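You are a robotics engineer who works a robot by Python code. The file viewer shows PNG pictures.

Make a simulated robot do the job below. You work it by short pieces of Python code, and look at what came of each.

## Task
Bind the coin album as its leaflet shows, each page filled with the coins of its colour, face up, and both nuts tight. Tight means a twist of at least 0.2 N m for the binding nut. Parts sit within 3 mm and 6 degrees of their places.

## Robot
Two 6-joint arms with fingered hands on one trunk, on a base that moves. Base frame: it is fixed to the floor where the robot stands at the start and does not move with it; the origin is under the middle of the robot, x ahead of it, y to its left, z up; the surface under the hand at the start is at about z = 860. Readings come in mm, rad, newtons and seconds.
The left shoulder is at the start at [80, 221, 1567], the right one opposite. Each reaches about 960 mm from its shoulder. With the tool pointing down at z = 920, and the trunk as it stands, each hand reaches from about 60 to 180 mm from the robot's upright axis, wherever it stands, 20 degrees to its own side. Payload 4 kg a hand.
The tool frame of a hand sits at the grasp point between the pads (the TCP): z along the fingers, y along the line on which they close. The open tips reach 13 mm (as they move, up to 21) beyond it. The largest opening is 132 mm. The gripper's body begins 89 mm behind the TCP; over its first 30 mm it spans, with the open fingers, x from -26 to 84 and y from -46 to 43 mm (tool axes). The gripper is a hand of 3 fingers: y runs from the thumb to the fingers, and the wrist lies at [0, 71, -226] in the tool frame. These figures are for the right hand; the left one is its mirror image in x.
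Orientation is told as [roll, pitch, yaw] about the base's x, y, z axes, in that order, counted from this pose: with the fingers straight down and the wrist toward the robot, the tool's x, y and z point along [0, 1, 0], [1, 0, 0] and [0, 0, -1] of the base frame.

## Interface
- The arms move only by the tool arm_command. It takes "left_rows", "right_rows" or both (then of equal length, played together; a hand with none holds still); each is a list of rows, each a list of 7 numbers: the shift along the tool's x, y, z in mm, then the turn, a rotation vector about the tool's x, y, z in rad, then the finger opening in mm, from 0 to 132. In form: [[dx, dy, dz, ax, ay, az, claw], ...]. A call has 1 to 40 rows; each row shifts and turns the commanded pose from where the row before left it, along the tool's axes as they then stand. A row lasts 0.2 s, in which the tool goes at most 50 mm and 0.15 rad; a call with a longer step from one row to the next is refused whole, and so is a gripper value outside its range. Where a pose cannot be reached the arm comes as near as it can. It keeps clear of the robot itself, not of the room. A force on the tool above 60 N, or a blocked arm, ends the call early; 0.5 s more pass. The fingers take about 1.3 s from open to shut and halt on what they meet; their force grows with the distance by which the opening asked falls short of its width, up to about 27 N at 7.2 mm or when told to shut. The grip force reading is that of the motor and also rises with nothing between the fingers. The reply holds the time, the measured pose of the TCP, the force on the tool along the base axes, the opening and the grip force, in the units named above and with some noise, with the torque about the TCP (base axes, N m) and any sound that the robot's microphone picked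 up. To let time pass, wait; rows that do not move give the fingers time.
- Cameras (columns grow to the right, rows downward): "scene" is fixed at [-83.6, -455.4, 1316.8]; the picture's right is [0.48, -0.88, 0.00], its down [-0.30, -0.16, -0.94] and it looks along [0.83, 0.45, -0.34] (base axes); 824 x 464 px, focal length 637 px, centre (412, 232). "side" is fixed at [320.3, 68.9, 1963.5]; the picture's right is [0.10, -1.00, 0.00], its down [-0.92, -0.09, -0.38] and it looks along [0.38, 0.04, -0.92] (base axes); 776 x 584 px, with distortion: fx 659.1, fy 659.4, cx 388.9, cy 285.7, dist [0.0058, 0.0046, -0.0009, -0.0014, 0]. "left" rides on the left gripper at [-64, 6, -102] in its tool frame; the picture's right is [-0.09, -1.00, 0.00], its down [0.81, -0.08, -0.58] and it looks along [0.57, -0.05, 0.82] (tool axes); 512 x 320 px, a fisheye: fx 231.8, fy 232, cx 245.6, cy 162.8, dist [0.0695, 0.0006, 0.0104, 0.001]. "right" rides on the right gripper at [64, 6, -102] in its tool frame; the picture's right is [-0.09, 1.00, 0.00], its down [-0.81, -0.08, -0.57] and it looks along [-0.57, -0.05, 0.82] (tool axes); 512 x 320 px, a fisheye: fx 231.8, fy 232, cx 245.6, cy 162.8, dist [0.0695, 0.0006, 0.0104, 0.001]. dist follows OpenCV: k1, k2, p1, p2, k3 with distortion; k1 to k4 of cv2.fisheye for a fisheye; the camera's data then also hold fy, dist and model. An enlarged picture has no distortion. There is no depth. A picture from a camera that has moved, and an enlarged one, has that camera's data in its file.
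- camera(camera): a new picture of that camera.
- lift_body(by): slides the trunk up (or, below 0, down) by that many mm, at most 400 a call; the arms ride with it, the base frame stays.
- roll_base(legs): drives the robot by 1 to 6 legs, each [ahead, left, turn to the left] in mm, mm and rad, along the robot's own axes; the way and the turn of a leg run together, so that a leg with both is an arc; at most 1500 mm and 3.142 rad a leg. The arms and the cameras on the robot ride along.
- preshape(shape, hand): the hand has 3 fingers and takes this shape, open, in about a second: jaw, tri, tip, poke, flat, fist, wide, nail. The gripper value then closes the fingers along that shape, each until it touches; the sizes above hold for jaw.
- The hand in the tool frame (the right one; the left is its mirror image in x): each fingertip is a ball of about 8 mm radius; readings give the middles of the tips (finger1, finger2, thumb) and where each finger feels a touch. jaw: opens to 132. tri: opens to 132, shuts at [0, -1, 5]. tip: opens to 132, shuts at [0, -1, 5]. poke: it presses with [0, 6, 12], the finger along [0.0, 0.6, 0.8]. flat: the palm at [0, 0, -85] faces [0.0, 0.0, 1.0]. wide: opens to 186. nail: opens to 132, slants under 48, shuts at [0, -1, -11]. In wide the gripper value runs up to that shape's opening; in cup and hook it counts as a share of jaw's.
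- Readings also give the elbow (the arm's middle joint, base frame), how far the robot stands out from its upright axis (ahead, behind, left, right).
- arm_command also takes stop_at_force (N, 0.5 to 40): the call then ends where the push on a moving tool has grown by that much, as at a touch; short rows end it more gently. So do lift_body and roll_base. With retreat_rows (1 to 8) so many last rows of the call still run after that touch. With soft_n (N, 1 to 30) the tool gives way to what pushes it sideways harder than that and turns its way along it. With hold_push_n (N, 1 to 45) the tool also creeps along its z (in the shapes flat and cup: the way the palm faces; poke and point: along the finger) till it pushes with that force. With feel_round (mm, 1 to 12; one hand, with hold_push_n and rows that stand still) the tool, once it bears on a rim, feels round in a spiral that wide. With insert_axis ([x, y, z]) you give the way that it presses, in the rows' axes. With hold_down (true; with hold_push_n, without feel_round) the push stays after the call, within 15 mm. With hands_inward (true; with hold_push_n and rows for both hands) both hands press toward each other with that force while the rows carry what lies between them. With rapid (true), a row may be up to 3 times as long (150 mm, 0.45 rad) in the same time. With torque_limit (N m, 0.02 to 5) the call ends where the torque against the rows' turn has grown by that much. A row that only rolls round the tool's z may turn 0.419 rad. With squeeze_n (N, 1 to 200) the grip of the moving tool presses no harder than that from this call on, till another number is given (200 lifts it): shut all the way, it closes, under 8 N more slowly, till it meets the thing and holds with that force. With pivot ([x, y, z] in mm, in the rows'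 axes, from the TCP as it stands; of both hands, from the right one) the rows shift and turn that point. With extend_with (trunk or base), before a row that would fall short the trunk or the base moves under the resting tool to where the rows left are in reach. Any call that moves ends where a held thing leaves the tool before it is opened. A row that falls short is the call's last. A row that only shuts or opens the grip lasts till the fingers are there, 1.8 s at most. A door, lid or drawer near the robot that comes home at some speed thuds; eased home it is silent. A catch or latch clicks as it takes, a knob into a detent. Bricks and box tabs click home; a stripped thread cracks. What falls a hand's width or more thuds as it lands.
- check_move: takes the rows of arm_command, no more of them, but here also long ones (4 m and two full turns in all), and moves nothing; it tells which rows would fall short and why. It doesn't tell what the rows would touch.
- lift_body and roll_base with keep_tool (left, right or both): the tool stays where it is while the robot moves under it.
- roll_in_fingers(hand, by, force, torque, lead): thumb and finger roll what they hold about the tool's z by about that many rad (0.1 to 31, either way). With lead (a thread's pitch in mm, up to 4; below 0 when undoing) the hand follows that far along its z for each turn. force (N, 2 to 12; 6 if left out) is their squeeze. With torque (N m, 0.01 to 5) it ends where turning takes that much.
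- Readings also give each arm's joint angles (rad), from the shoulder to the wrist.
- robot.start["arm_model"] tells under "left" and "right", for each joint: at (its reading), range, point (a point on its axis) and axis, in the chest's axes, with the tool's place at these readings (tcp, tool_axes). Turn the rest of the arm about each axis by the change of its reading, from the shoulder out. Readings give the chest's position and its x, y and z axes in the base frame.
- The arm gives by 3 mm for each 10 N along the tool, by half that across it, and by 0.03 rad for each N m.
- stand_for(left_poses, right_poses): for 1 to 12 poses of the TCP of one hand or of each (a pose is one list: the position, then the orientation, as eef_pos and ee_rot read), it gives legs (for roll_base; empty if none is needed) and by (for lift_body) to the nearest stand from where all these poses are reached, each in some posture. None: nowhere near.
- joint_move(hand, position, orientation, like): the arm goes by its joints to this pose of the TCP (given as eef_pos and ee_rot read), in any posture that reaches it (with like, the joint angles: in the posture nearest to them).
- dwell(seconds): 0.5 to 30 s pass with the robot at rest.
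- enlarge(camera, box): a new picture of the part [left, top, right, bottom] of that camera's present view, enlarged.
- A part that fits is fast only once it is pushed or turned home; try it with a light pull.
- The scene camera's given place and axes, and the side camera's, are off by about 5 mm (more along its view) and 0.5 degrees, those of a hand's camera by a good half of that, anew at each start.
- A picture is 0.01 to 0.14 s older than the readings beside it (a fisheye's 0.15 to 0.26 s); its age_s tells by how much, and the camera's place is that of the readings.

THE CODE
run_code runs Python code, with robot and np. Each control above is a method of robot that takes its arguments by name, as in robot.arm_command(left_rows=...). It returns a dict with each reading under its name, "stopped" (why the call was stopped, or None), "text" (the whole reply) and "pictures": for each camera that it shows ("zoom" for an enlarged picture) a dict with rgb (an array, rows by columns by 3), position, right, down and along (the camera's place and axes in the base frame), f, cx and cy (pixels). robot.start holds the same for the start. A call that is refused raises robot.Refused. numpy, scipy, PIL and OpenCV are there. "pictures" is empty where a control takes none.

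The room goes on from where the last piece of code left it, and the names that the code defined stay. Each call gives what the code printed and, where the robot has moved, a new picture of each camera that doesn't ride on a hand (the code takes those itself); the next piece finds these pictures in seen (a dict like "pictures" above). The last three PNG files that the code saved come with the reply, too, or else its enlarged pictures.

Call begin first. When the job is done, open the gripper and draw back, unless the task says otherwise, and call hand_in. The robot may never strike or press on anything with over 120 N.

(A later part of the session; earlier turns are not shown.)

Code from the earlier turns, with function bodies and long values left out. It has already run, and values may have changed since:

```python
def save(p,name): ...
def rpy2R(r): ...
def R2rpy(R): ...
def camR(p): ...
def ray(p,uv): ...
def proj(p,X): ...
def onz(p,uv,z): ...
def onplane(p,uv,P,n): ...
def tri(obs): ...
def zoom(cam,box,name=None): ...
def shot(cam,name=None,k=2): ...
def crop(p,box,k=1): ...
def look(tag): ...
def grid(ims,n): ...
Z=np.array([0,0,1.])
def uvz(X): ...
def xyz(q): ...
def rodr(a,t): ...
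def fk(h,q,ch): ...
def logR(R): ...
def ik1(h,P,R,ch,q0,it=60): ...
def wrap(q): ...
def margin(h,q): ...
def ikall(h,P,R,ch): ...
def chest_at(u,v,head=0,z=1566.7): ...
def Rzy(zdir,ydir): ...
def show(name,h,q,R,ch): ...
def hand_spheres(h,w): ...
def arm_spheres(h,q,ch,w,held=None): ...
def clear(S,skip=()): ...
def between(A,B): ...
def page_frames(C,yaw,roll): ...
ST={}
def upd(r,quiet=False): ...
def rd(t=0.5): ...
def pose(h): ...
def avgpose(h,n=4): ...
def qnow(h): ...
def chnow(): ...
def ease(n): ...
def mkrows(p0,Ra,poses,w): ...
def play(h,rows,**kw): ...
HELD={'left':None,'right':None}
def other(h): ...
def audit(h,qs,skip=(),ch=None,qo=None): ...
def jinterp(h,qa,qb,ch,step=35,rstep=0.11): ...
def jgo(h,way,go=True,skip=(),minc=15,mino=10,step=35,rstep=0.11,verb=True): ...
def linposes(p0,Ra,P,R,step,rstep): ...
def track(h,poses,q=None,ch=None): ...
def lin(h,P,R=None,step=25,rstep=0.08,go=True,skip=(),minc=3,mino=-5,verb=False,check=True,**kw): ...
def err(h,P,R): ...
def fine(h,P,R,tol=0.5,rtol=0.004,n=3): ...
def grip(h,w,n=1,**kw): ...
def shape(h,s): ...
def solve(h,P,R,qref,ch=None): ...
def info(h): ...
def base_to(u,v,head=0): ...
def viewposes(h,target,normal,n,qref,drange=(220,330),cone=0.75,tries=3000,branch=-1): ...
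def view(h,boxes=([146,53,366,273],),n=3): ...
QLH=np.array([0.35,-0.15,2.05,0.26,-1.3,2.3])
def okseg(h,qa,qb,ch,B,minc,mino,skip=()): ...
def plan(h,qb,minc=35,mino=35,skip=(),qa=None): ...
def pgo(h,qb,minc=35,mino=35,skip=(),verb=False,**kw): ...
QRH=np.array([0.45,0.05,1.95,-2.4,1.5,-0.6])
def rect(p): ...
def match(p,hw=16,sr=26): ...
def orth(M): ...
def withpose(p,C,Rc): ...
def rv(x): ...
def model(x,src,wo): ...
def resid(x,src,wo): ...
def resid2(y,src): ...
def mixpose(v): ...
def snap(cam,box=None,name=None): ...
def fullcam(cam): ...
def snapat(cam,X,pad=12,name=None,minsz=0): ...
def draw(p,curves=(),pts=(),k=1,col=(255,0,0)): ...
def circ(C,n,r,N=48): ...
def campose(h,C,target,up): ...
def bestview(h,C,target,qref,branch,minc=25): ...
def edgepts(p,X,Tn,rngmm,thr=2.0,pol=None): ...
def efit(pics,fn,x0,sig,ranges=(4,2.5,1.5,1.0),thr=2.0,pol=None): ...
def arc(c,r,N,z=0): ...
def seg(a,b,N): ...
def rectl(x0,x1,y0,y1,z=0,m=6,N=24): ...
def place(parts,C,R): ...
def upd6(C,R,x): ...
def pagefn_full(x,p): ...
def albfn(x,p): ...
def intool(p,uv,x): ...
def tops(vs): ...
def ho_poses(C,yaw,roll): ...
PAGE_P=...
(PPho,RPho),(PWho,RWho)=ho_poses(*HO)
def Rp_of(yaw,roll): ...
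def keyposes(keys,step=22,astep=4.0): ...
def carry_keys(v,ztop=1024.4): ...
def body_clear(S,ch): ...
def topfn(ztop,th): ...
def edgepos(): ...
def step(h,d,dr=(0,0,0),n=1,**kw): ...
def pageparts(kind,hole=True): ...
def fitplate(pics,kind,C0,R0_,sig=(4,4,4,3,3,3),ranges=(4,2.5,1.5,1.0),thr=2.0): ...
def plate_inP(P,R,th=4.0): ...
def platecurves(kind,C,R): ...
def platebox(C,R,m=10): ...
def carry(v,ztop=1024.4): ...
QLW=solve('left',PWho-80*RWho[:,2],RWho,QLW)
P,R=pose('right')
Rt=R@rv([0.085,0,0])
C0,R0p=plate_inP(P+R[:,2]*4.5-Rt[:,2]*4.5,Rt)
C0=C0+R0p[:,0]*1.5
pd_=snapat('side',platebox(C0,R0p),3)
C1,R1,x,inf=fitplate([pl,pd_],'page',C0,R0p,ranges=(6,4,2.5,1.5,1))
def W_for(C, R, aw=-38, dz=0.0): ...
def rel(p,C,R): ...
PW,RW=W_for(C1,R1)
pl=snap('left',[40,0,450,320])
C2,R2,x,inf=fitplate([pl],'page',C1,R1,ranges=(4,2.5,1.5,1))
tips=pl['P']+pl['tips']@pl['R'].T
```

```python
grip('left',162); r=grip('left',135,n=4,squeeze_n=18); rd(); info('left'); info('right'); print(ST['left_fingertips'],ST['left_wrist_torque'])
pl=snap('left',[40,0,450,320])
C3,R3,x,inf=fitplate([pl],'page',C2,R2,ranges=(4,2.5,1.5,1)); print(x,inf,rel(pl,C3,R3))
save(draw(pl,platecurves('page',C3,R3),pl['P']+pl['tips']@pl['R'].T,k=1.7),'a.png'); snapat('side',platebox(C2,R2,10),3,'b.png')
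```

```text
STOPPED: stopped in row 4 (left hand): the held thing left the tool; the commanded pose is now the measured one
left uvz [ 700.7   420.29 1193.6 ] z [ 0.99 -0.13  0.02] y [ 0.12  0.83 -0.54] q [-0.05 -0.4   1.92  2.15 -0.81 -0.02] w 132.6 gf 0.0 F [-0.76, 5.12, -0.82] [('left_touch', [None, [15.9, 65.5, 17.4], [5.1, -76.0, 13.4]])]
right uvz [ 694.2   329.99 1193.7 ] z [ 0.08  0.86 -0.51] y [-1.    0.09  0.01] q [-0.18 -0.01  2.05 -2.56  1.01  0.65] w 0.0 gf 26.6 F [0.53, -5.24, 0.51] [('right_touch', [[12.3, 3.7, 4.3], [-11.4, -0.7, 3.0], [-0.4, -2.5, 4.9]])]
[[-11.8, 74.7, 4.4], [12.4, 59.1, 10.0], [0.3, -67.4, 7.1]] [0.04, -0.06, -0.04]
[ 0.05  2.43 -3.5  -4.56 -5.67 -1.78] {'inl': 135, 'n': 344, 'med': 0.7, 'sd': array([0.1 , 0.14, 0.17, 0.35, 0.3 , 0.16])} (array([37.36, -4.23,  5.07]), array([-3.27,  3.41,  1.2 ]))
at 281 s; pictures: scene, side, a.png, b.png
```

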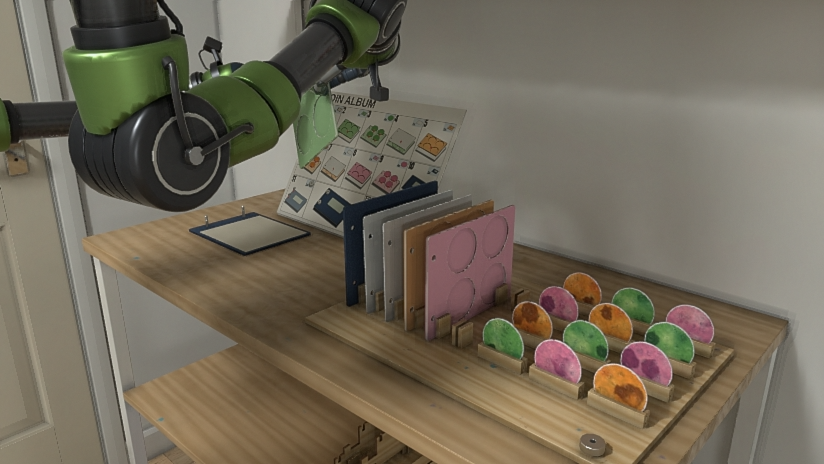

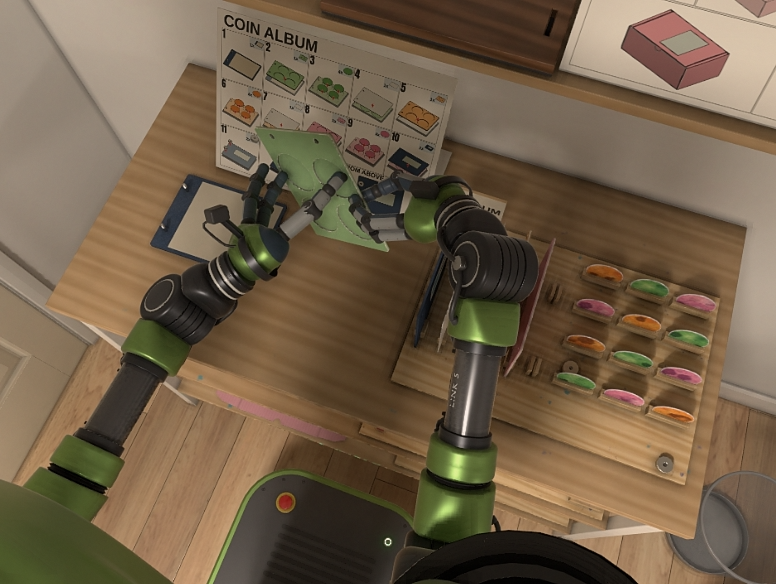

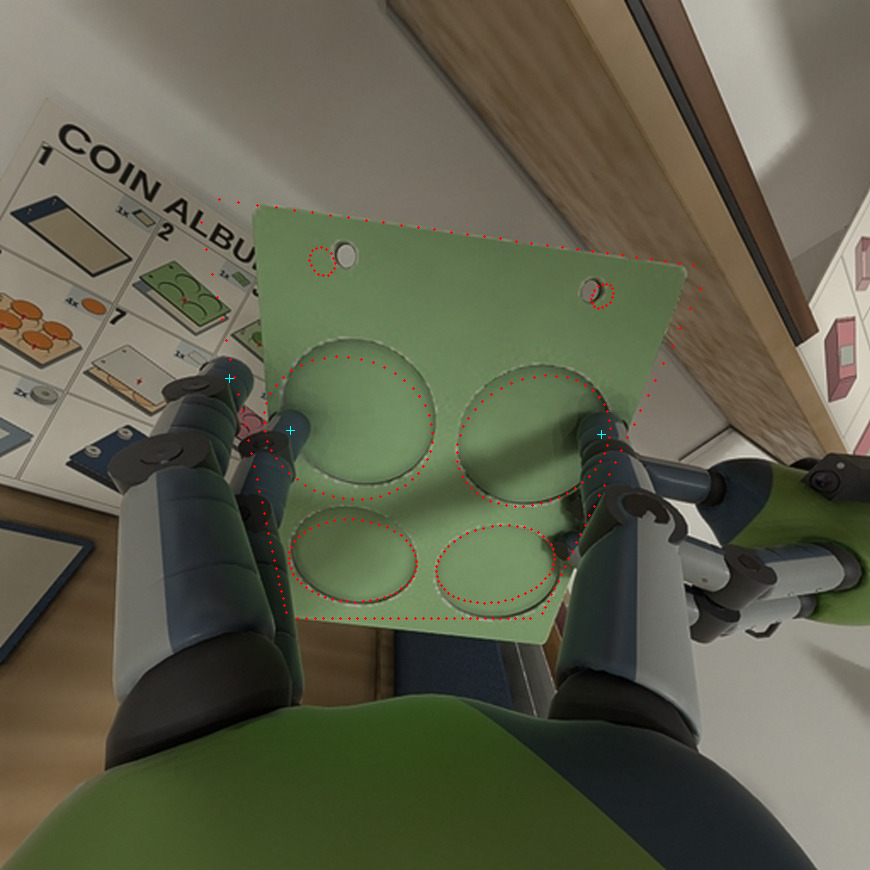

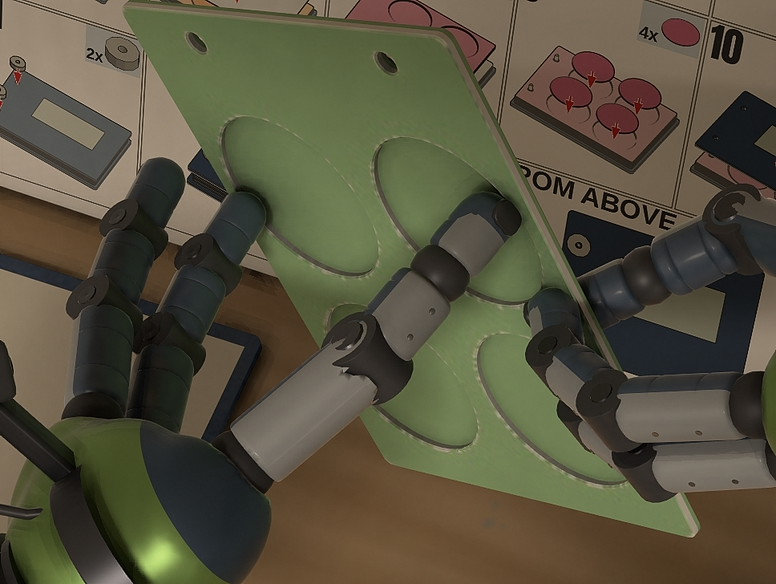

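```python
P,R=pose('left')
step('left',-R[:,2]*10,n=2); grip('left',178); step('left',-R[:,2]*25,n=3); rd(); info('left'); info('right'); print(ST['right_fingertips'])
pl=snap('left',[40,0,450,320]); pd_=snapat('side',platebox(C2,R2,10),3)
C3,R3,x,inf=fitplate([pl,pd_],'page',C2,R2,sig=[8]*6,ranges=(10,8,6,4,2.5,1.5,1)); print(x,inf,rel(pl,C3,R3))
save(draw(pl,platecurves('page',C3,R3),pl['P']+pl['tips']@pl['R'].T,k=1.7),'a.png'); save(draw(pd_,platecurves('page',C3,R3),k=1.3),'b.png')
P,R=pose('right'); print('right tips on page',(P+np.array(ST['right_fingertips'])@R.T-C3)@R3)
```

```text
left uvz [ 667.21  424.55 1192.6 ] z [ 0.99 -0.13  0.02] y [ 0.12  0.83 -0.54] q [-0.04 -0.49  1.97  2.17 -0.83 -0.05] w 177.5 gf 0.0 F [-0.18, -0.4, -0.33] []
right uvz [ 694.25  331.03 1194.8 ] z [ 0.07  0.86 -0.51] y [-1.    0.09  0.01] q [-0.18 -0.01  2.04 -2.55  1.    0.64] w 0.0 gf 27.3 F [-0.16, -0.28, -0.91] [('right_touch', [[11.6, 1.1, 3.3], [-11.5, 0.8, 4.3], [0.2, -3.2, 4.1]])]
[[11.3, 6.3, 4.0], [-11.8, 6.4, 4.4], [0.0, -8.1, 4.1]]
[ 2.5   0.16 -2.34  1.67 -1.24  3.86] {'inl': 509, 'n': 688, 'med': 0.36, 'sd': array([0.07, 0.08, 0.05, 0.06, 0.05, 0.08])} (array([39.47, -1.96, 38.06]), array([ 0.26,  0.81, -2.03]))
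right tips on page [[20.84 68.39  4.74]
 [-2.22 69.67  5.26]
 [ 9.26 68.3  -9.44]]
at 284 s; pictures: scene, side, a.png, b.png
```

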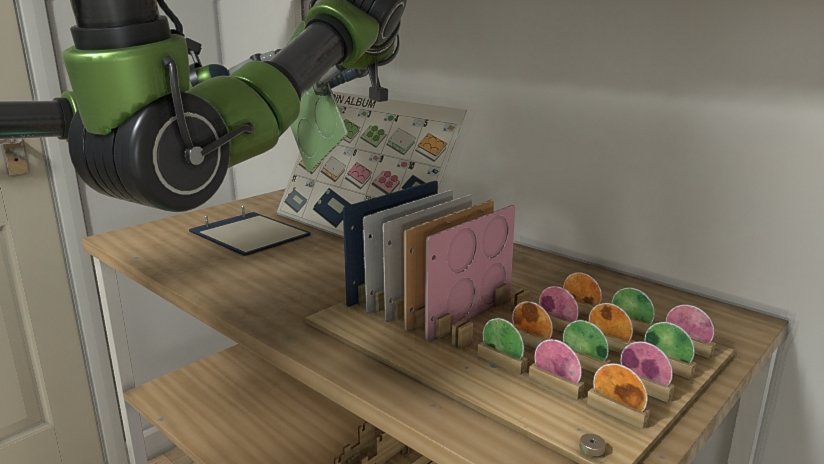

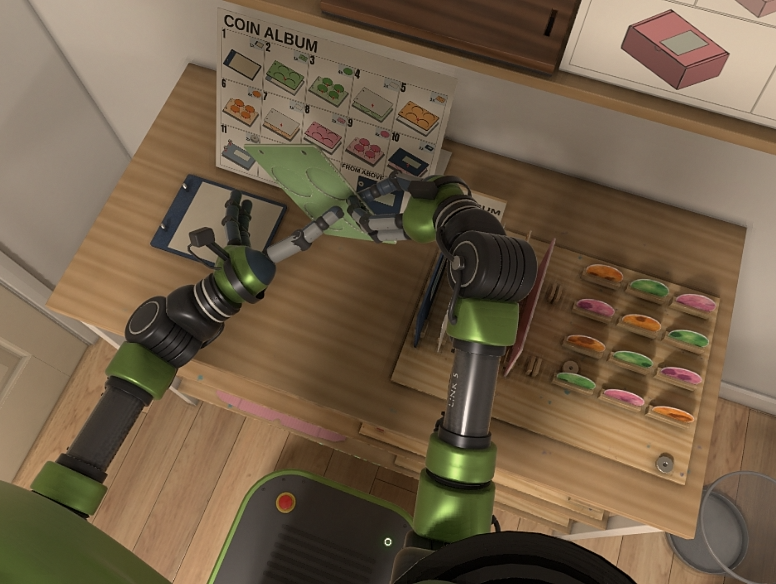

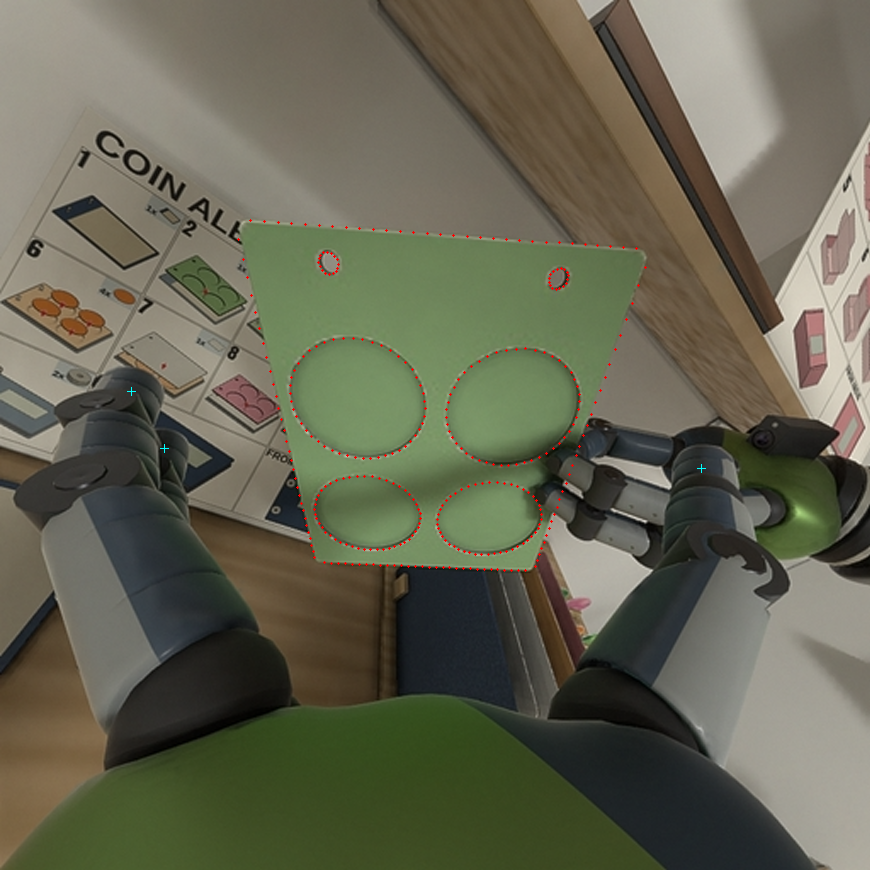

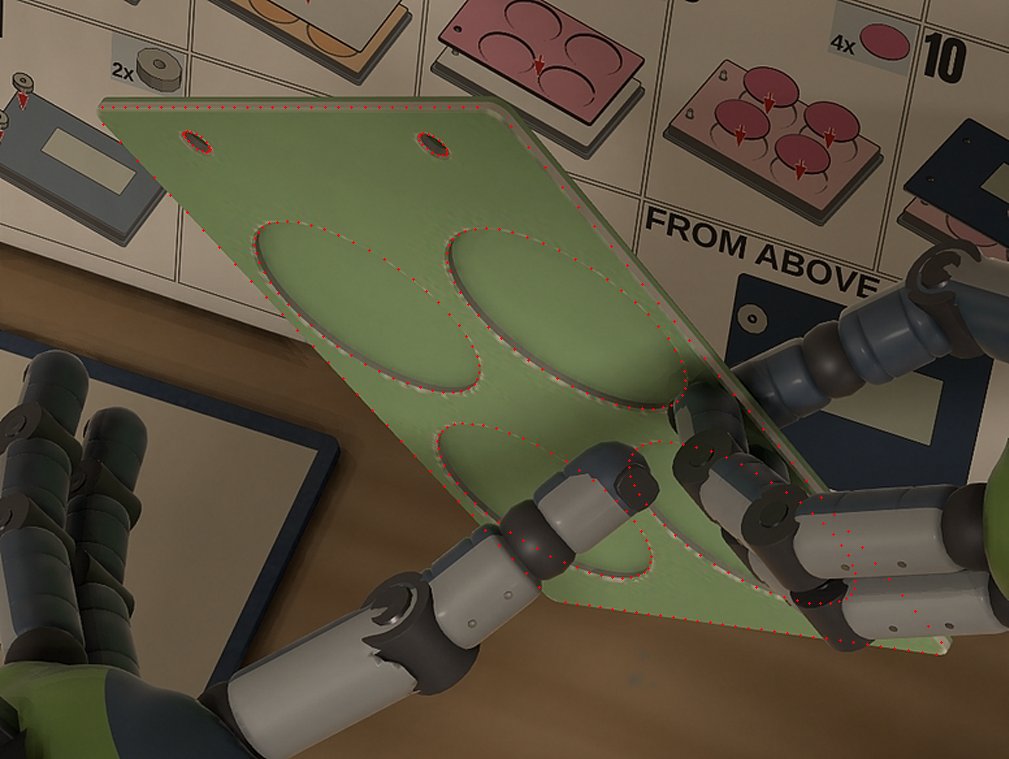

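```python
PW,RW=W_for(C3,R3,aw=-36,dz=-8.0)
r=lin('left',PW,RW,step=8,mino=-15,stop_at_force=3); rd()
def wstate(C,R,kind='page',name=None):
    pl=snap('left',[40,0,450,320]); C,R,x,inf=fitplate([pl],kind,C,R,ranges=(4,2.5,1.5,1))
    print('  rel',*rel(pl,C,R),inf['inl'],inf['med'],'| w',ST['left_width'],'gf',ST['left_gripper_force'],'tips',ST['left_fingertips'],'touch',ST.get('left_touch'),'F',ST.get('left_mean force'))
    if name: save(draw(pl,platecurves(kind,C,R),pl['P']+pl['tips']@pl['R'].T,k=1.7),name)
    return C,R,pl
C4,R4,pl=wstate(C3,R3)
for w in (168,163,159):
    grip('left',w,n=3,squeeze_n=5); rd(); print(w); C4,R4,pl=wstate(C4,R4,name='a.png')
snapat('side',platebox(C4,R4,10),3,'b.png')
```

```text
rel [36.25  1.42 -8.38] [ 0.3   0.58 -0.06] 306 0.25 | w 177.5 gf 0.1 tips [[-11.7, 97.4, -10.0], [11.7, 97.1, -8.2], [0.4, -98.1, -11.0]] touch None F [-0.19, 0.43, -0.03]
168
  rel [36.2   1.4  -8.29] [ 0.33  0.58 -0.06] 305 0.25 | w 168.0 gf 0.0 tips [[-11.6, 92.3, -6.7], [12.4, 91.3, -5.5], [0.4, -91.9, -8.0]] touch None F [-0.56, 0.2, 0.08]
163
  rel [36.09  1.39 -8.34] [0.31 0.77 0.03] 305 0.25 | w 161.4 gf 0.1 tips [[-11.6, 89.7, -5.4], [12.2, 88.5, -4.4], [0.0, -89.9, -6.5]] touch None F [-0.16, 0.0, 0.18]
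159
  rel [35.98  1.27 -8.31] [0.33 0.8  0.11] 301 0.26 | w 157.2 gf 0.2 tips [[-11.5, 88.5, -2.8], [11.6, 86.4, -2.8], [-0.4, -88.5, -3.7]] touch None F [0.34, 0.15, -0.44]
at 292 s; pictures: scene, side, a.png, b.png
```

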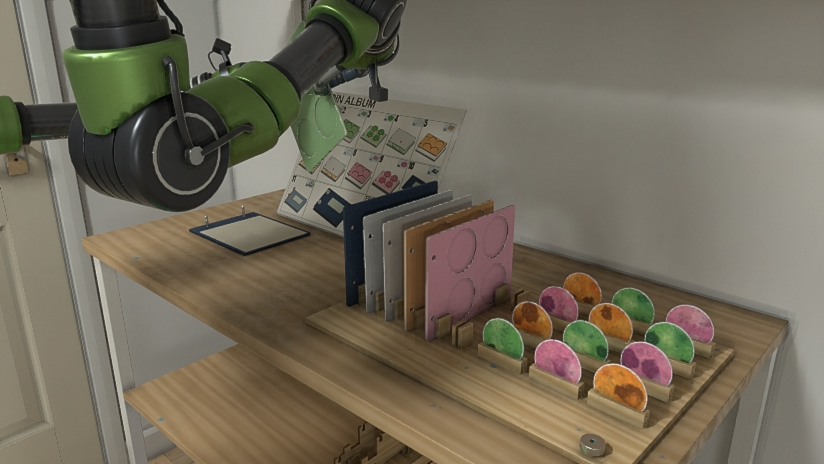

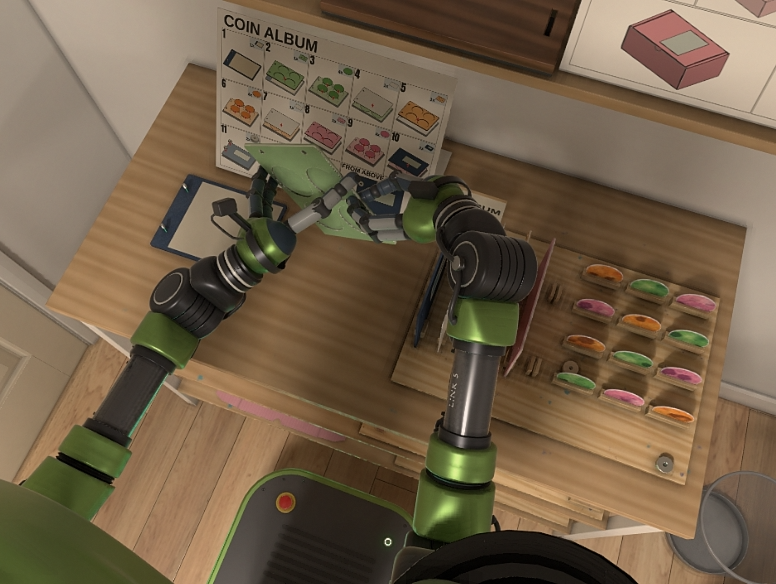

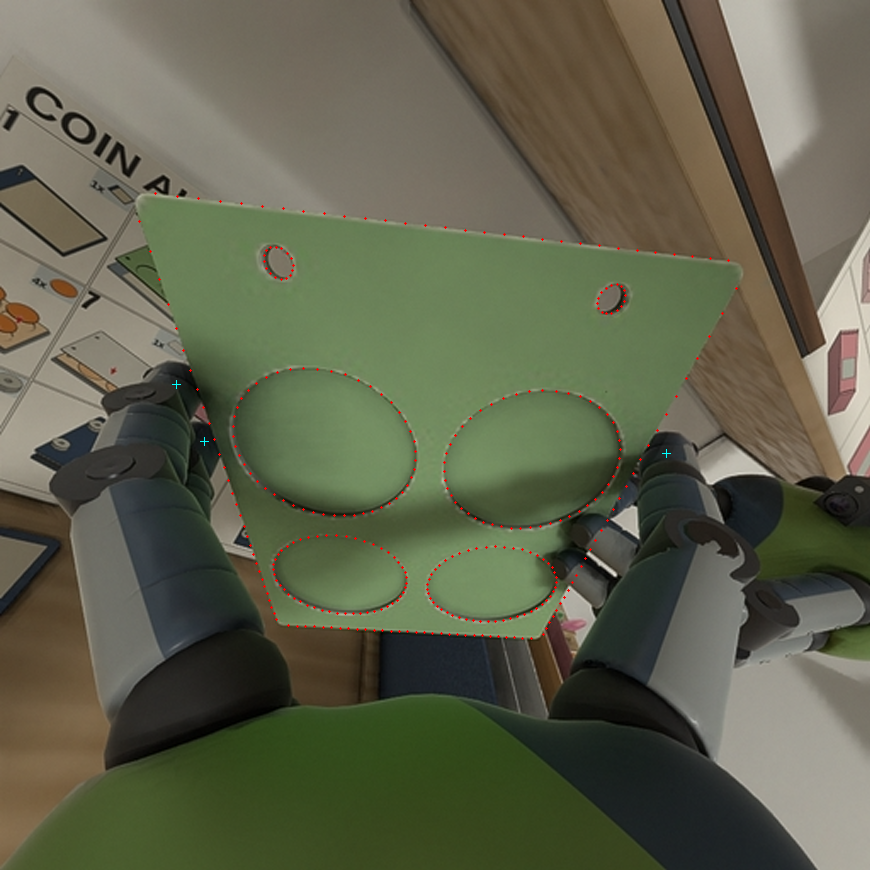

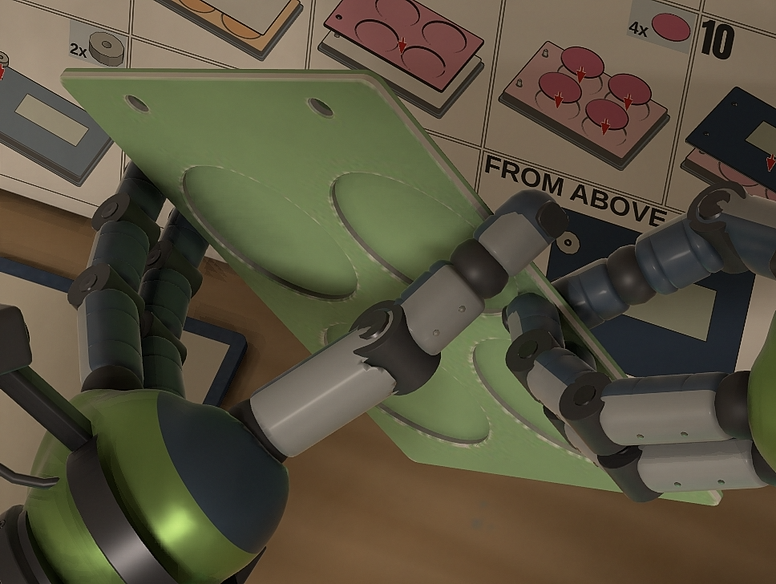

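```python
P,R=pose('left'); step('left',R[:,1]*1.8); rd()
for w,f in ((155,5),(151,5),(147,9)):
    r=grip('left',w,n=3,squeeze_n=f); rd(); print(w,f); C4,R4,pl=wstate(C4,R4,name='a.png')
    if r['stopped'] or rel(pl,C4,R4)[0][2]>-4: break
snapat('side',platebox(C4,R4,10),3,'b.png')
```

```text
155 5
  rel [35.91  0.43 -7.09] [ 0.17  1.45 -0.33] 302 0.29 | w 159.1 gf 5.2 tips [[-11.4, 85.2, -2.3], [11.8, 85.9, -2.9], [0.9, -86.0, -2.6]] touch [[-11.1, 78.3, -6.2], [12.4, 78.2, -6.3], [0.3, -75.7, -7.2]] F [-0.99, -0.18, 0.36]
151 5
  rel [35.93  0.44 -7.13] [ 0.18  1.47 -0.34] 297 0.29 | w 159.1 gf 4.7 tips [[-11.4, 85.2, -2.3], [11.8, 85.9, -2.9], [0.9, -86.0, -2.6]] touch [[-11.6, 78.1, -5.8], [11.7, 77.5, -6.1], [-0.3, -75.9, -6.7]] F [-0.86, -0.61, -0.11]
147 9
  rel [35.91  0.29 -6.52] [ 0.42  1.87 -0.31] 302 0.28 | w 157.3 gf 8.8 tips [[-12.8, 84.7, -1.9], [12.0, 85.5, -1.6], [-0.3, -84.7, -2.0]] touch [[-12.0, 78.1, -3.6], [12.4, 77.2, -4.9], [0.0, -77.1, -5.5]] F [-1.17, -0.01, 0.32]
at 298 s; pictures: scene, side, a.png, b.png
```

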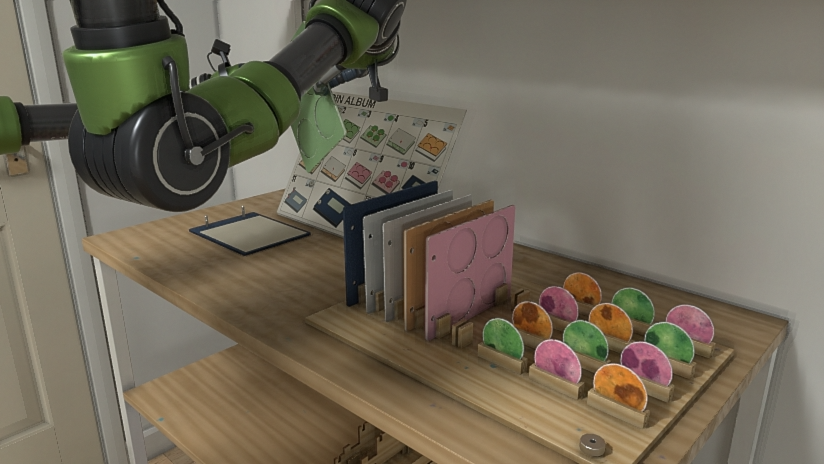

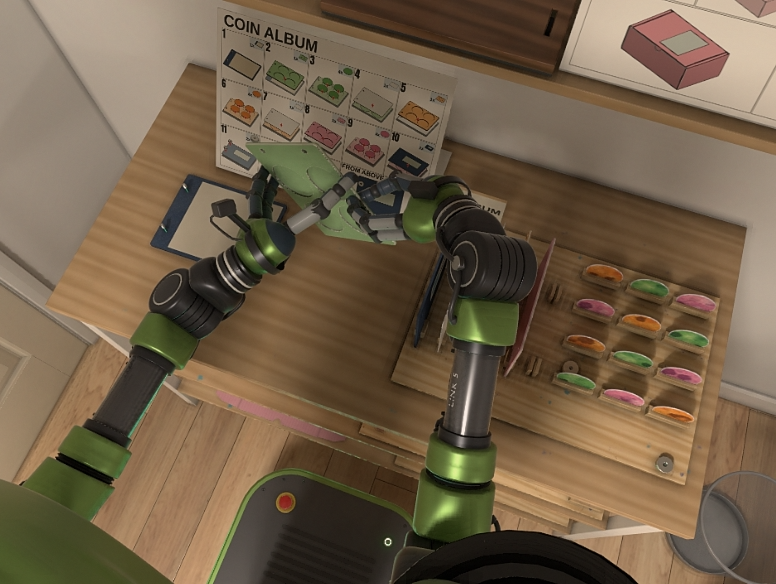

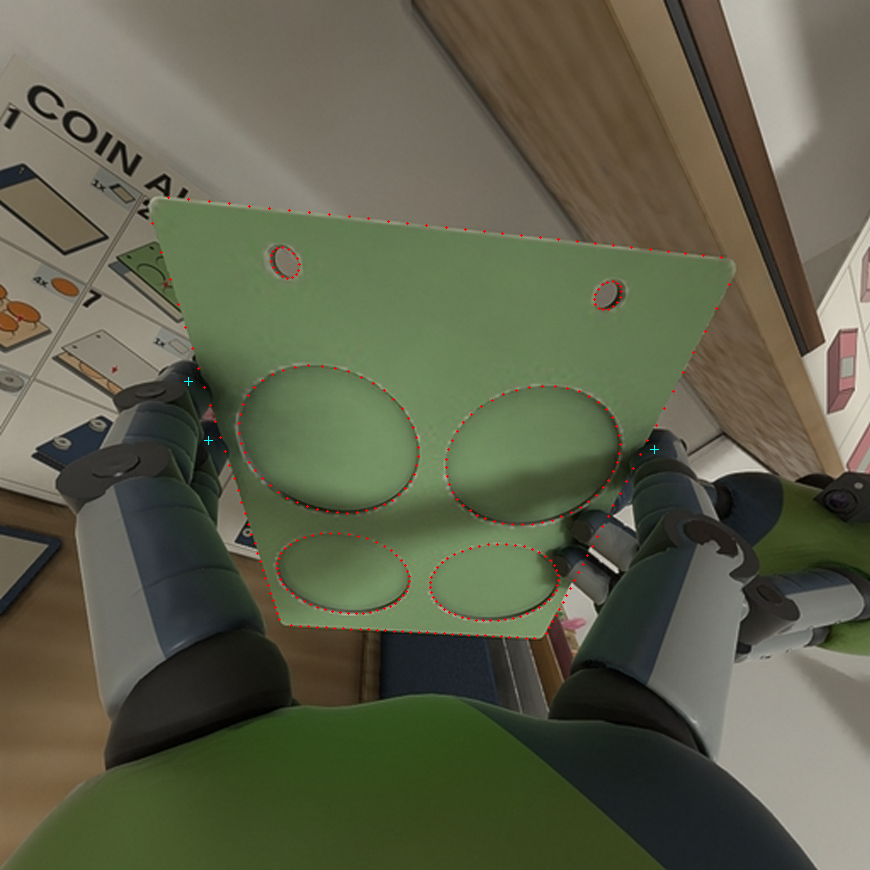

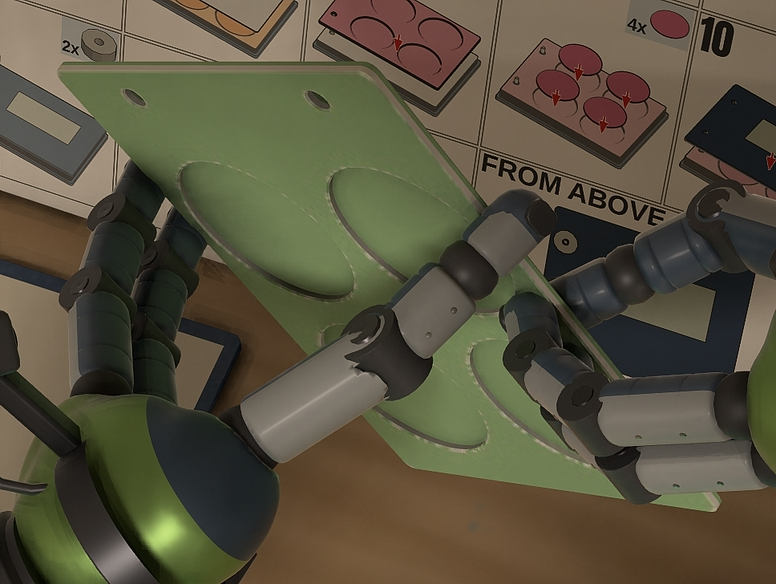

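```python
rd(15); C4,R4,pl=wstate(C4,R4)
P,R=pose('left')
for i in range(3):
    step('left',-R[:,2]*1.0); rd(2); C4,R4,pl=wstate(C4,R4); print('   F tool',R.T@np.array(ST['left_mean force']))
step('left',R[:,2]*3.0); rd(2); C4,R4,pl=wstate(C4,R4); print('   F tool',R.T@np.array(ST['left_mean force']))
```

```text
rel [35.93  0.37 -6.53] [ 0.46  2.18 -0.29] 297 0.29 | w 156.9 gf 9.1 tips [[-12.8, 84.7, -1.9], [12.0, 85.5, -1.6], [-0.3, -84.7, -2.0]] touch [[-11.7, 78.2, -4.2], [11.7, 77.3, -5.1], [-0.9, -75.2, -6.1]] F [-1.11, 0.1, 0.45]
  rel [35.87  0.25 -6.15] [ 0.33  1.8  -0.33] 298 0.28 | w 156.8 gf 9.0 tips [[-12.8, 84.7, -1.9], [12.0, 85.5, -1.6], [-0.3, -84.7, -2.0]] touch [[-11.8, 77.2, -3.5], [11.9, 76.8, -5.0], [0.4, -76.9, -6.0]] F [-0.94, -0.29, 0.66]
   F tool [-0.2  -0.9  -0.75]
  rel [35.99  0.29 -5.99] [ 0.28  1.69 -0.24] 301 0.29 | w 156.8 gf 9.4 tips [[-12.8, 84.7, -1.9], [12.0, 85.5, -1.6], [-0.3, -84.7, -2.0]] touch [[-11.6, 77.3, -3.4], [11.4, 75.9, -5.5], [0.1, -77.2, -5.2]] F [-0.49, -0.33, 0.35]
   F tool [-0.01 -0.61 -0.32]
  rel [35.96  0.17 -5.03] [-0.09  1.15 -0.27] 303 0.28 | w 156.8 gf 9.2 tips [[-12.8, 84.7, -1.9], [12.0, 85.5, -1.6], [-0.3, -84.7, -2.0]] touch [[-12.0, 77.3, -3.7], [11.2, 76.9, -4.0], [0.2, -77.1, -3.8]] F [-0.01, -0.82, 0.27]
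   F tool [ 0.21 -0.78  0.31]
  rel [35.94  0.3  -6.51] [ 0.16  2.88 -0.31] 299 0.3 | w 156.8 gf 9.4 tips [[-12.8, 84.7, -1.9], [12.0, 85.5, -1.6], [-0.3, -84.7, -2.0]] touch [[-10.4, 77.9, -3.9], [12.7, 77.1, -4.8], [-0.1, -77.6, -5.0]] F [-1.17, 0.15, 0.71]
   F tool [-0.42 -0.67 -1.13]
at 323 s; pictures: scene, side, 360_zoom.png, 363_zoom.png, 366_zoom.png
```

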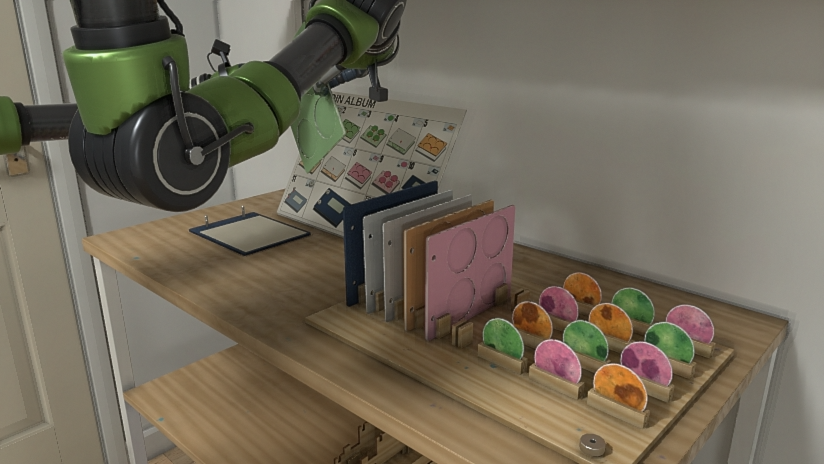

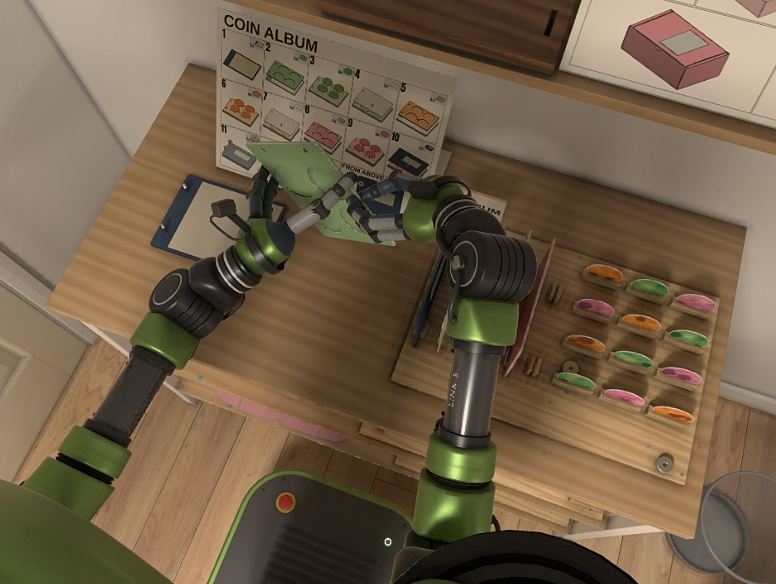

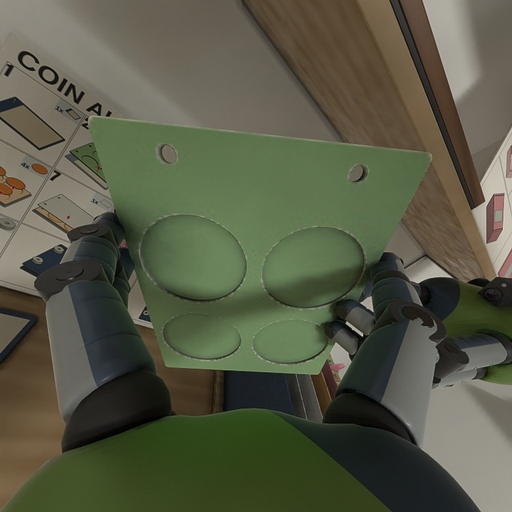

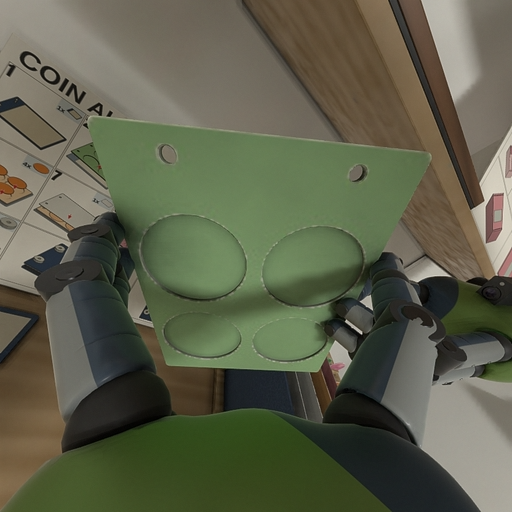

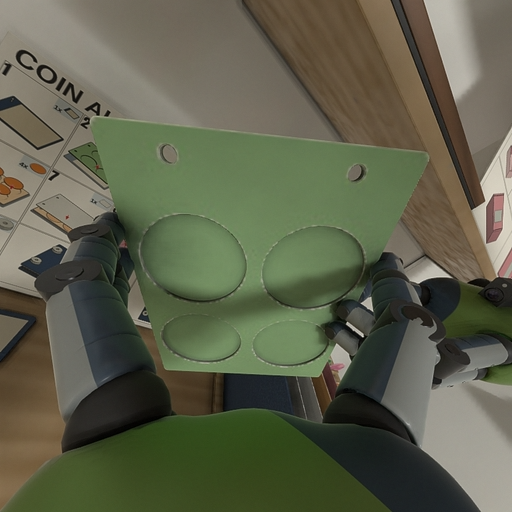

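```python
ch=chnow()
def Wplace(phi,h,v=561): 
    z=np.array([0,np.cos(phi),-np.sin(phi)]); return xyz([731,v,861+h]),Rzy(z,[0,0,1])
for dzs in (0,-60,-120):
    c2=(ch[0]+Z*dzs,ch[1]); print('trunk',dzs)
    for phi,h in [(0,120),(0.04,60),(0.15,48),(0.5,32),(0.7,22)]:
        P,R=Wplace(phi,h); s=[q for q in ikall('left',P,R,c2) if q[4]<0]
        print('  ',phi,h,[(q,round(margin('left',q).min(),2),audit('left',[q],ch=c2,qo=QRH,skip=('table','album'))['room']) for q in s])
    for C in [(780,420,1110),(740,420,1110)]:
        C=np.array(C,float)
        print('   P',[(q,audit('right',[q],ch=c2,qo=QLH)) for q in ikall('right',xyz(C+[-10,-72,0]),Rzy([0,1,0],[0,0,1]),c2) if q[4]>0])
        print('   W',[(q,audit('left',[q],ch=c2,qo=QRH)) for q in ikall('left',xyz(C+[-86,0,0]),Rzy([1,0,0],[0,0,1]),c2) if q[4]<0])
```

```text
trunk 0
   0 120 []
   0.04 60 []
   0.15 48 []
   0.5 32 [(array([-0.25,  0.48,  0.62, -0.38, -1.22,  1.98]), np.float64(0.58), (41.9, 'leaf1', 4))]
   0.7 22 [(array([-0.18,  0.39,  0.83, -0.18, -1.26,  1.81]), np.float64(0.75), (43.9, 'leaf1', 4))]
   P [(array([-0.09,  0.4 ,  1.11, -2.27,  1.47,  1.58]), {'room': (28.1, 'pages', 0), 'other': (103.7, (43, 0)), 'body': 124.6, 'margin': 0.53, 'minJ6': 1.47})]
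   W [(array([-0.44, -0.38,  1.99, -0.45, -0.84,  0.61]), {'room': (134.6, 'pages', 4), 'other': (217.2, (4, 21)), 'body': 75.6, 'margin': 0.57, 'minJ6': 0.84})]
   P [(array([-0.09,  0.28,  1.3 , -2.27,  1.51,  1.63]), {'room': (28.1, 'pages', 0), 'other': (83.5, (43, 5)), 'body': 112.4, 'margin': 0.5, 'minJ6': 1.51})]
   W [(array([-0.52, -0.48,  2.05, -0.54, -0.85,  0.73]), {'room': (146.2, 'pages', 4), 'other': (226.9, (4, 21)), 'body': 70.2, 'margin': 0.51, 'minJ6': 0.85})]
trunk -60
   0 120 [(array([-0.37,  0.45,  0.83, -0.8 , -1.65,  2.03]), np.float64(0.35), (56.1, 'pages', 3))]
   0.04 60 [(array([-0.36,  0.66,  0.28, -0.78, -1.38,  2.27]), np.float64(0.24), (34.3, 'leaf0', 4))]
   0.15 48 [(array([-0.34,  0.53,  0.57, -0.68, -1.43,  2.14]), np.float64(0.53), (33.7, 'leaf0', 4))]
   0.5 32 [(array([-0.25,  0.36,  1.01, -0.36, -1.47,  1.88]), np.float64(0.53), (41.9, 'leaf1', 4))]
   0.7 22 [(array([-0.18,  0.31,  1.13, -0.17, -1.48,  1.77]), np.float64(0.53), (43.9, 'leaf1', 4))]
   P [(array([-0.09,  0.39,  1.31, -2.27,  1.59,  1.72]), {'room': (28.1, 'pages', 0), 'other': (94.8, (43, 5)), 'body': 123.0, 'margin': 0.42, 'minJ6': 1.59})]
   W [(array([-0.44, -0.38,  2.16, -0.4 , -1.  ,  0.52]), {'room': (134.6, 'pages', 4), 'other': (233.4, (4, 19)), 'body': 74.7, 'margin': 0.4, 'minJ6': 1.0})]
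   P [(array([-0.09,  0.27,  1.48, -2.27,  1.62,  1.77]), {'room': (28.1, 'pages', 0), 'other': (71.6, (43, 5)), 'body': 112.2, 'margin': 0.39, 'minJ6': 1.62})]
   W [(array([-0.52, -0.48,  2.23, -0.47, -1.  ,  0.63]), {'room': (146.2, 'pages', 4), 'other': (242.2, (4, 19)), 'body': 70.1, 'margin': 0.33, 'minJ6': 1.0})]
trunk -120
   0 120 [(array([-0.37,  0.38,  1.12, -0.82, -1.81,  1.87]), np.float64(0.2), (56.1, 'pages', 3))]
   0.04 60 [(array([-0.36,  0.43,  0.89, -0.77, -1.66,  2.  ]), np.float64(0.35), (34.3, 'leaf0', 4))]
   0.15 48 [(array([-0.34,  0.4 ,  0.97, -0.67, -1.65,  1.96]), np.float64(0.36), (33.7, 'leaf0', 4))]
   0.5 32 [(array([-0.25,  0.31,  1.25, -0.36, -1.66,  1.81]), np.float64(0.35), (41.9, 'leaf1', 4))]
   0.7 22 [(array([-0.18,  0.29,  1.35, -0.17, -1.66,  1.74]), np.float64(0.34), (43.9, 'leaf1', 4))]
   P [(array([-0.09,  0.4 ,  1.46, -2.26,  1.7 ,  1.85]), {'room': (28.1, 'pages', 0), 'other': (105.4, (43, 1)), 'body': 125.0, 'margin': 0.31, 'minJ6': 1.7})]
   W [(array([-0.44, -0.35,  2.32, -0.36, -1.18,  0.44]), {'room': (134.6, 'pages', 4), 'other': (251.7, (4, 18)), 'body': 73.3, 'margin': 0.25, 'minJ6': 1.18})]
   P [(array([-0.09,  0.3 ,  1.62, -2.26,  1.73,  1.89]), {'room': (28.1, 'pages', 0), 'other': (89.8, (43, 1)), 'body': 114.0, 'margin': 0.28, 'minJ6': 1.73})]
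   W [(array([-0.52, -0.45,  2.39, -0.43, -1.17,  0.53]), {'room': (146.2, 'pages', 4), 'other': (259.7, (4, 18)), 'body': 50.6, 'margin': 0.18, 'minJ6': 1.17})]
at 323 s; pictures: none, as the robot has not moved
```

```python
P,R=pose('left'); step('left',-R[:,2]*1.5); grip('left',178); step('left',-R[:,2]*40,n=4); rd(); info('left'); info('right')
pl=snap('left',[40,0,450,320]); pd_=snapat('side',platebox(C4,R4,10),3)
C5,R5,x,inf=fitplate([pl,pd_],'page',C4,R4,sig=[8]*6,ranges=(6,4,2.5,1.5,1)); print(x,inf)
P,R=pose('right'); print('right tips on page',(P+np.array(ST['right_fingertips'])@R.T-C5)@R5)
INP=(R.T@(C5-P),R.T@R5); print(INP)
HELD['right']=PAGE_P
lin('left',pose('left')[0]-pose('left')[1][:,2]*45,mino=-20); shape('left','jaw'); grip('left',30,squeeze_n=200); info('left')
save(draw(pl,platecurves('page',C5,R5),k=1.2),'a.png')
```

```text
left uvz [ 672.44  421.45 1189.4 ] z [ 0.99 -0.14  0.01] y [ 0.12  0.81 -0.57] q [-0.05 -0.47  1.96  2.21 -0.83 -0.05] w 177.0 gf 0.0 F [-0.06, -0.14, -0.06] []
right uvz [ 694.05  330.99 1194.8 ] z [ 0.07  0.86 -0.51] y [-1.    0.09  0.01] q [-0.18 -0.01  2.05 -2.55  1.    0.64] w 0.0 gf 26.3 F [-0.27, 0.0, -0.73] [('right_touch', [[11.7, 2.4, 3.8], [-10.9, 0.5, 3.5], [-0.4, -2.0, 4.3]])]
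[-1.14  0.95  0.32  0.17  2.41 -1.33] {'inl': 516, 'n': 688, 'med': 0.34, 'sd': array([0.06, 0.08, 0.05, 0.06, 0.05, 0.07])}
right tips on page [[21.8  67.32  4.82]
 [-2.56 69.98  5.73]
 [ 8.93 68.45 -9.47]]
(array([-4.62, -3.21, 73.45]), array([[ 1.  , -0.07, -0.04],
       [ 0.04,  0.06,  1.  ],
       [-0.07, -1.  ,  0.06]]))
left uvz [ 627.62  426.85 1188.4 ] z [ 0.99 -0.14  0.01] y [ 0.12  0.81 -0.57] q [-0.03 -0.59  2.02  2.23 -0.88 -0.09] w 29.8 gf 0.2 F [0.27, -0.11, 0.02] []
at 330 s; pictures: scene, side, a.png
```

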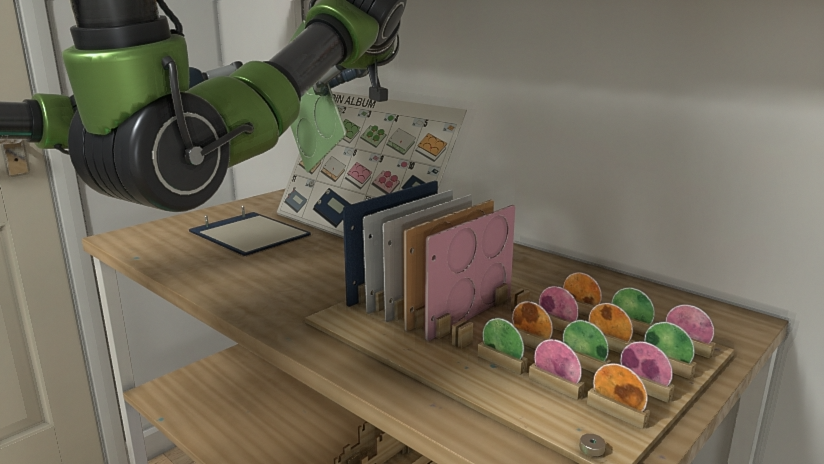

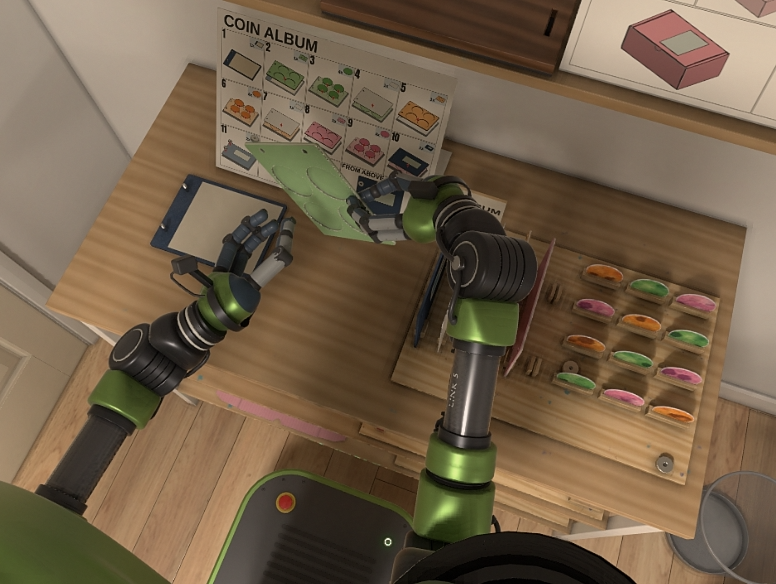

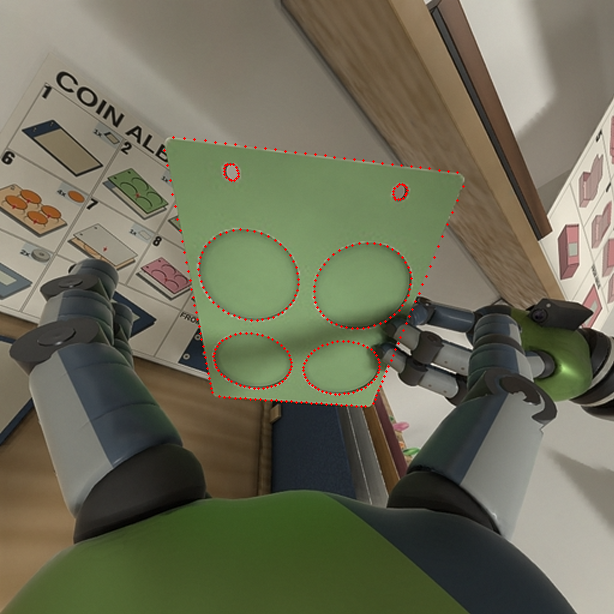

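```python
QLP=np.array([0.35,-0.3,1.95,-0.3,-0.9,0.4]); print(audit('left',[QLP]),uvz(fk('left',QLP,chnow())[0]))
pgo('left',QLP,mino=25,verb=True)
PPh=xyz([765,350,1125]); RPh=Rzy([0,1,0.08],[0,0,1])
P0,Ra=pose('right'); rvv=logR(Ra.T@RPh)
lin('right',PPh,RPh,go=False,step=15,rstep=0.06)
def plate_from_P():
    P,R=pose('right'); return P+R@INP[0],R@INP[1]
def measure_P(kind='page',cams=('side',),name='a.png',ranges=(6,4,2.5,1.5,1)):
    global INP
    C,R=plate_from_P(); pics=[snapat(c,platebox(C,R),3) for c in cams]
    C,R,x,inf=fitplate(pics,kind,C,R,sig=[5,5,8,8,5,5],ranges=ranges); P,Rp=pose('right'); INP=(Rp.T@(C-P),Rp.T@R)
    print(x,inf['inl'],inf['n'],inf['med'],'sag deg',np.degrees(np.arcsin(INP[1][1,1])),'tips on page',((P+np.array(ST['right_fingertips'])@Rp.T-C)@R).round(1).tolist())
    if name: save(draw(pics[0],platecurves(kind,C,R),k=1.3),name)
    return C,R
for f,nm in ((0.5,'a.png'),(1.0,'b.png')):
    lin('right',P0+(PPh-P0)*f,Ra@rv(rvv*f),step=15,rstep=0.06); rd(1.0); info('right'); C6,R6=measure_P(name=nm)
```

```text
{'room': (156.1, 'posts', 16), 'other': (140.7, (4, 26)), 'body': 35.8, 'margin': 0.62, 'minJ6': 0.9} [ 680.32  749.74 1101.36]
jgo left 32 {'room': (68.2, 'table', 15), 'other': (68.6, (10, 30)), 'body': 24.7, 'margin': 0.47, 'minJ6': 0.89}
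lin right 35 {'room': (33.5, 'pages', 0), 'other': (115.2, (43, 4)), 'body': 69.5, 'margin': 0.31, 'minJ6': 1.01} [-0.08  0.38  1.13 -2.19  1.48  1.57]
right uvz [ 728.79  340.87 1160.2 ] z [-0.09  0.97 -0.24] y [-0.69  0.11  0.71] q [-0.12  0.19  1.67 -2.44  1.31  1.17] w 0.0 gf 26.6 F [-0.13, 0.27, -0.72] [('right_touch', [[12.1, 1.9, 4.1], [-11.7, 1.2, 3.3], [-0.1, -2.1, 3.6]])]
[-0.64  1.69 -1.09  2.17 -0.14 -0.42] 300 344 0.44 sag deg 4.7772676696067125 tips on page [[22.2, 65.8, 4.5], [-2.2, 68.4, 5.3], [9.3, 66.6, -9.8]]
right uvz [ 766.32  349.51 1124.6 ] z [0.   1.   0.08] y [ 0.   -0.08  1.  ] q [-0.08  0.37  1.16 -2.19  1.48  1.58] w 0.0 gf 26.8 F [0.16, -0.38, -0.24] [('right_touch', [[12.4, 2.0, 3.3], [-11.3, 1.2, 3.5], [-0.9, -1.5, 3.9]])]
[-0.4  -0.96 -2.56  3.07 -0.59 -2.14] 263 344 0.4 sag deg 6.589515418919985 tips on page [[21.2, 67.4, 4.8], [-3.2, 69.5, 5.8], [8.2, 67.5, -9.4]]
at 347 s; pictures: scene, side, a.png, b.png
```

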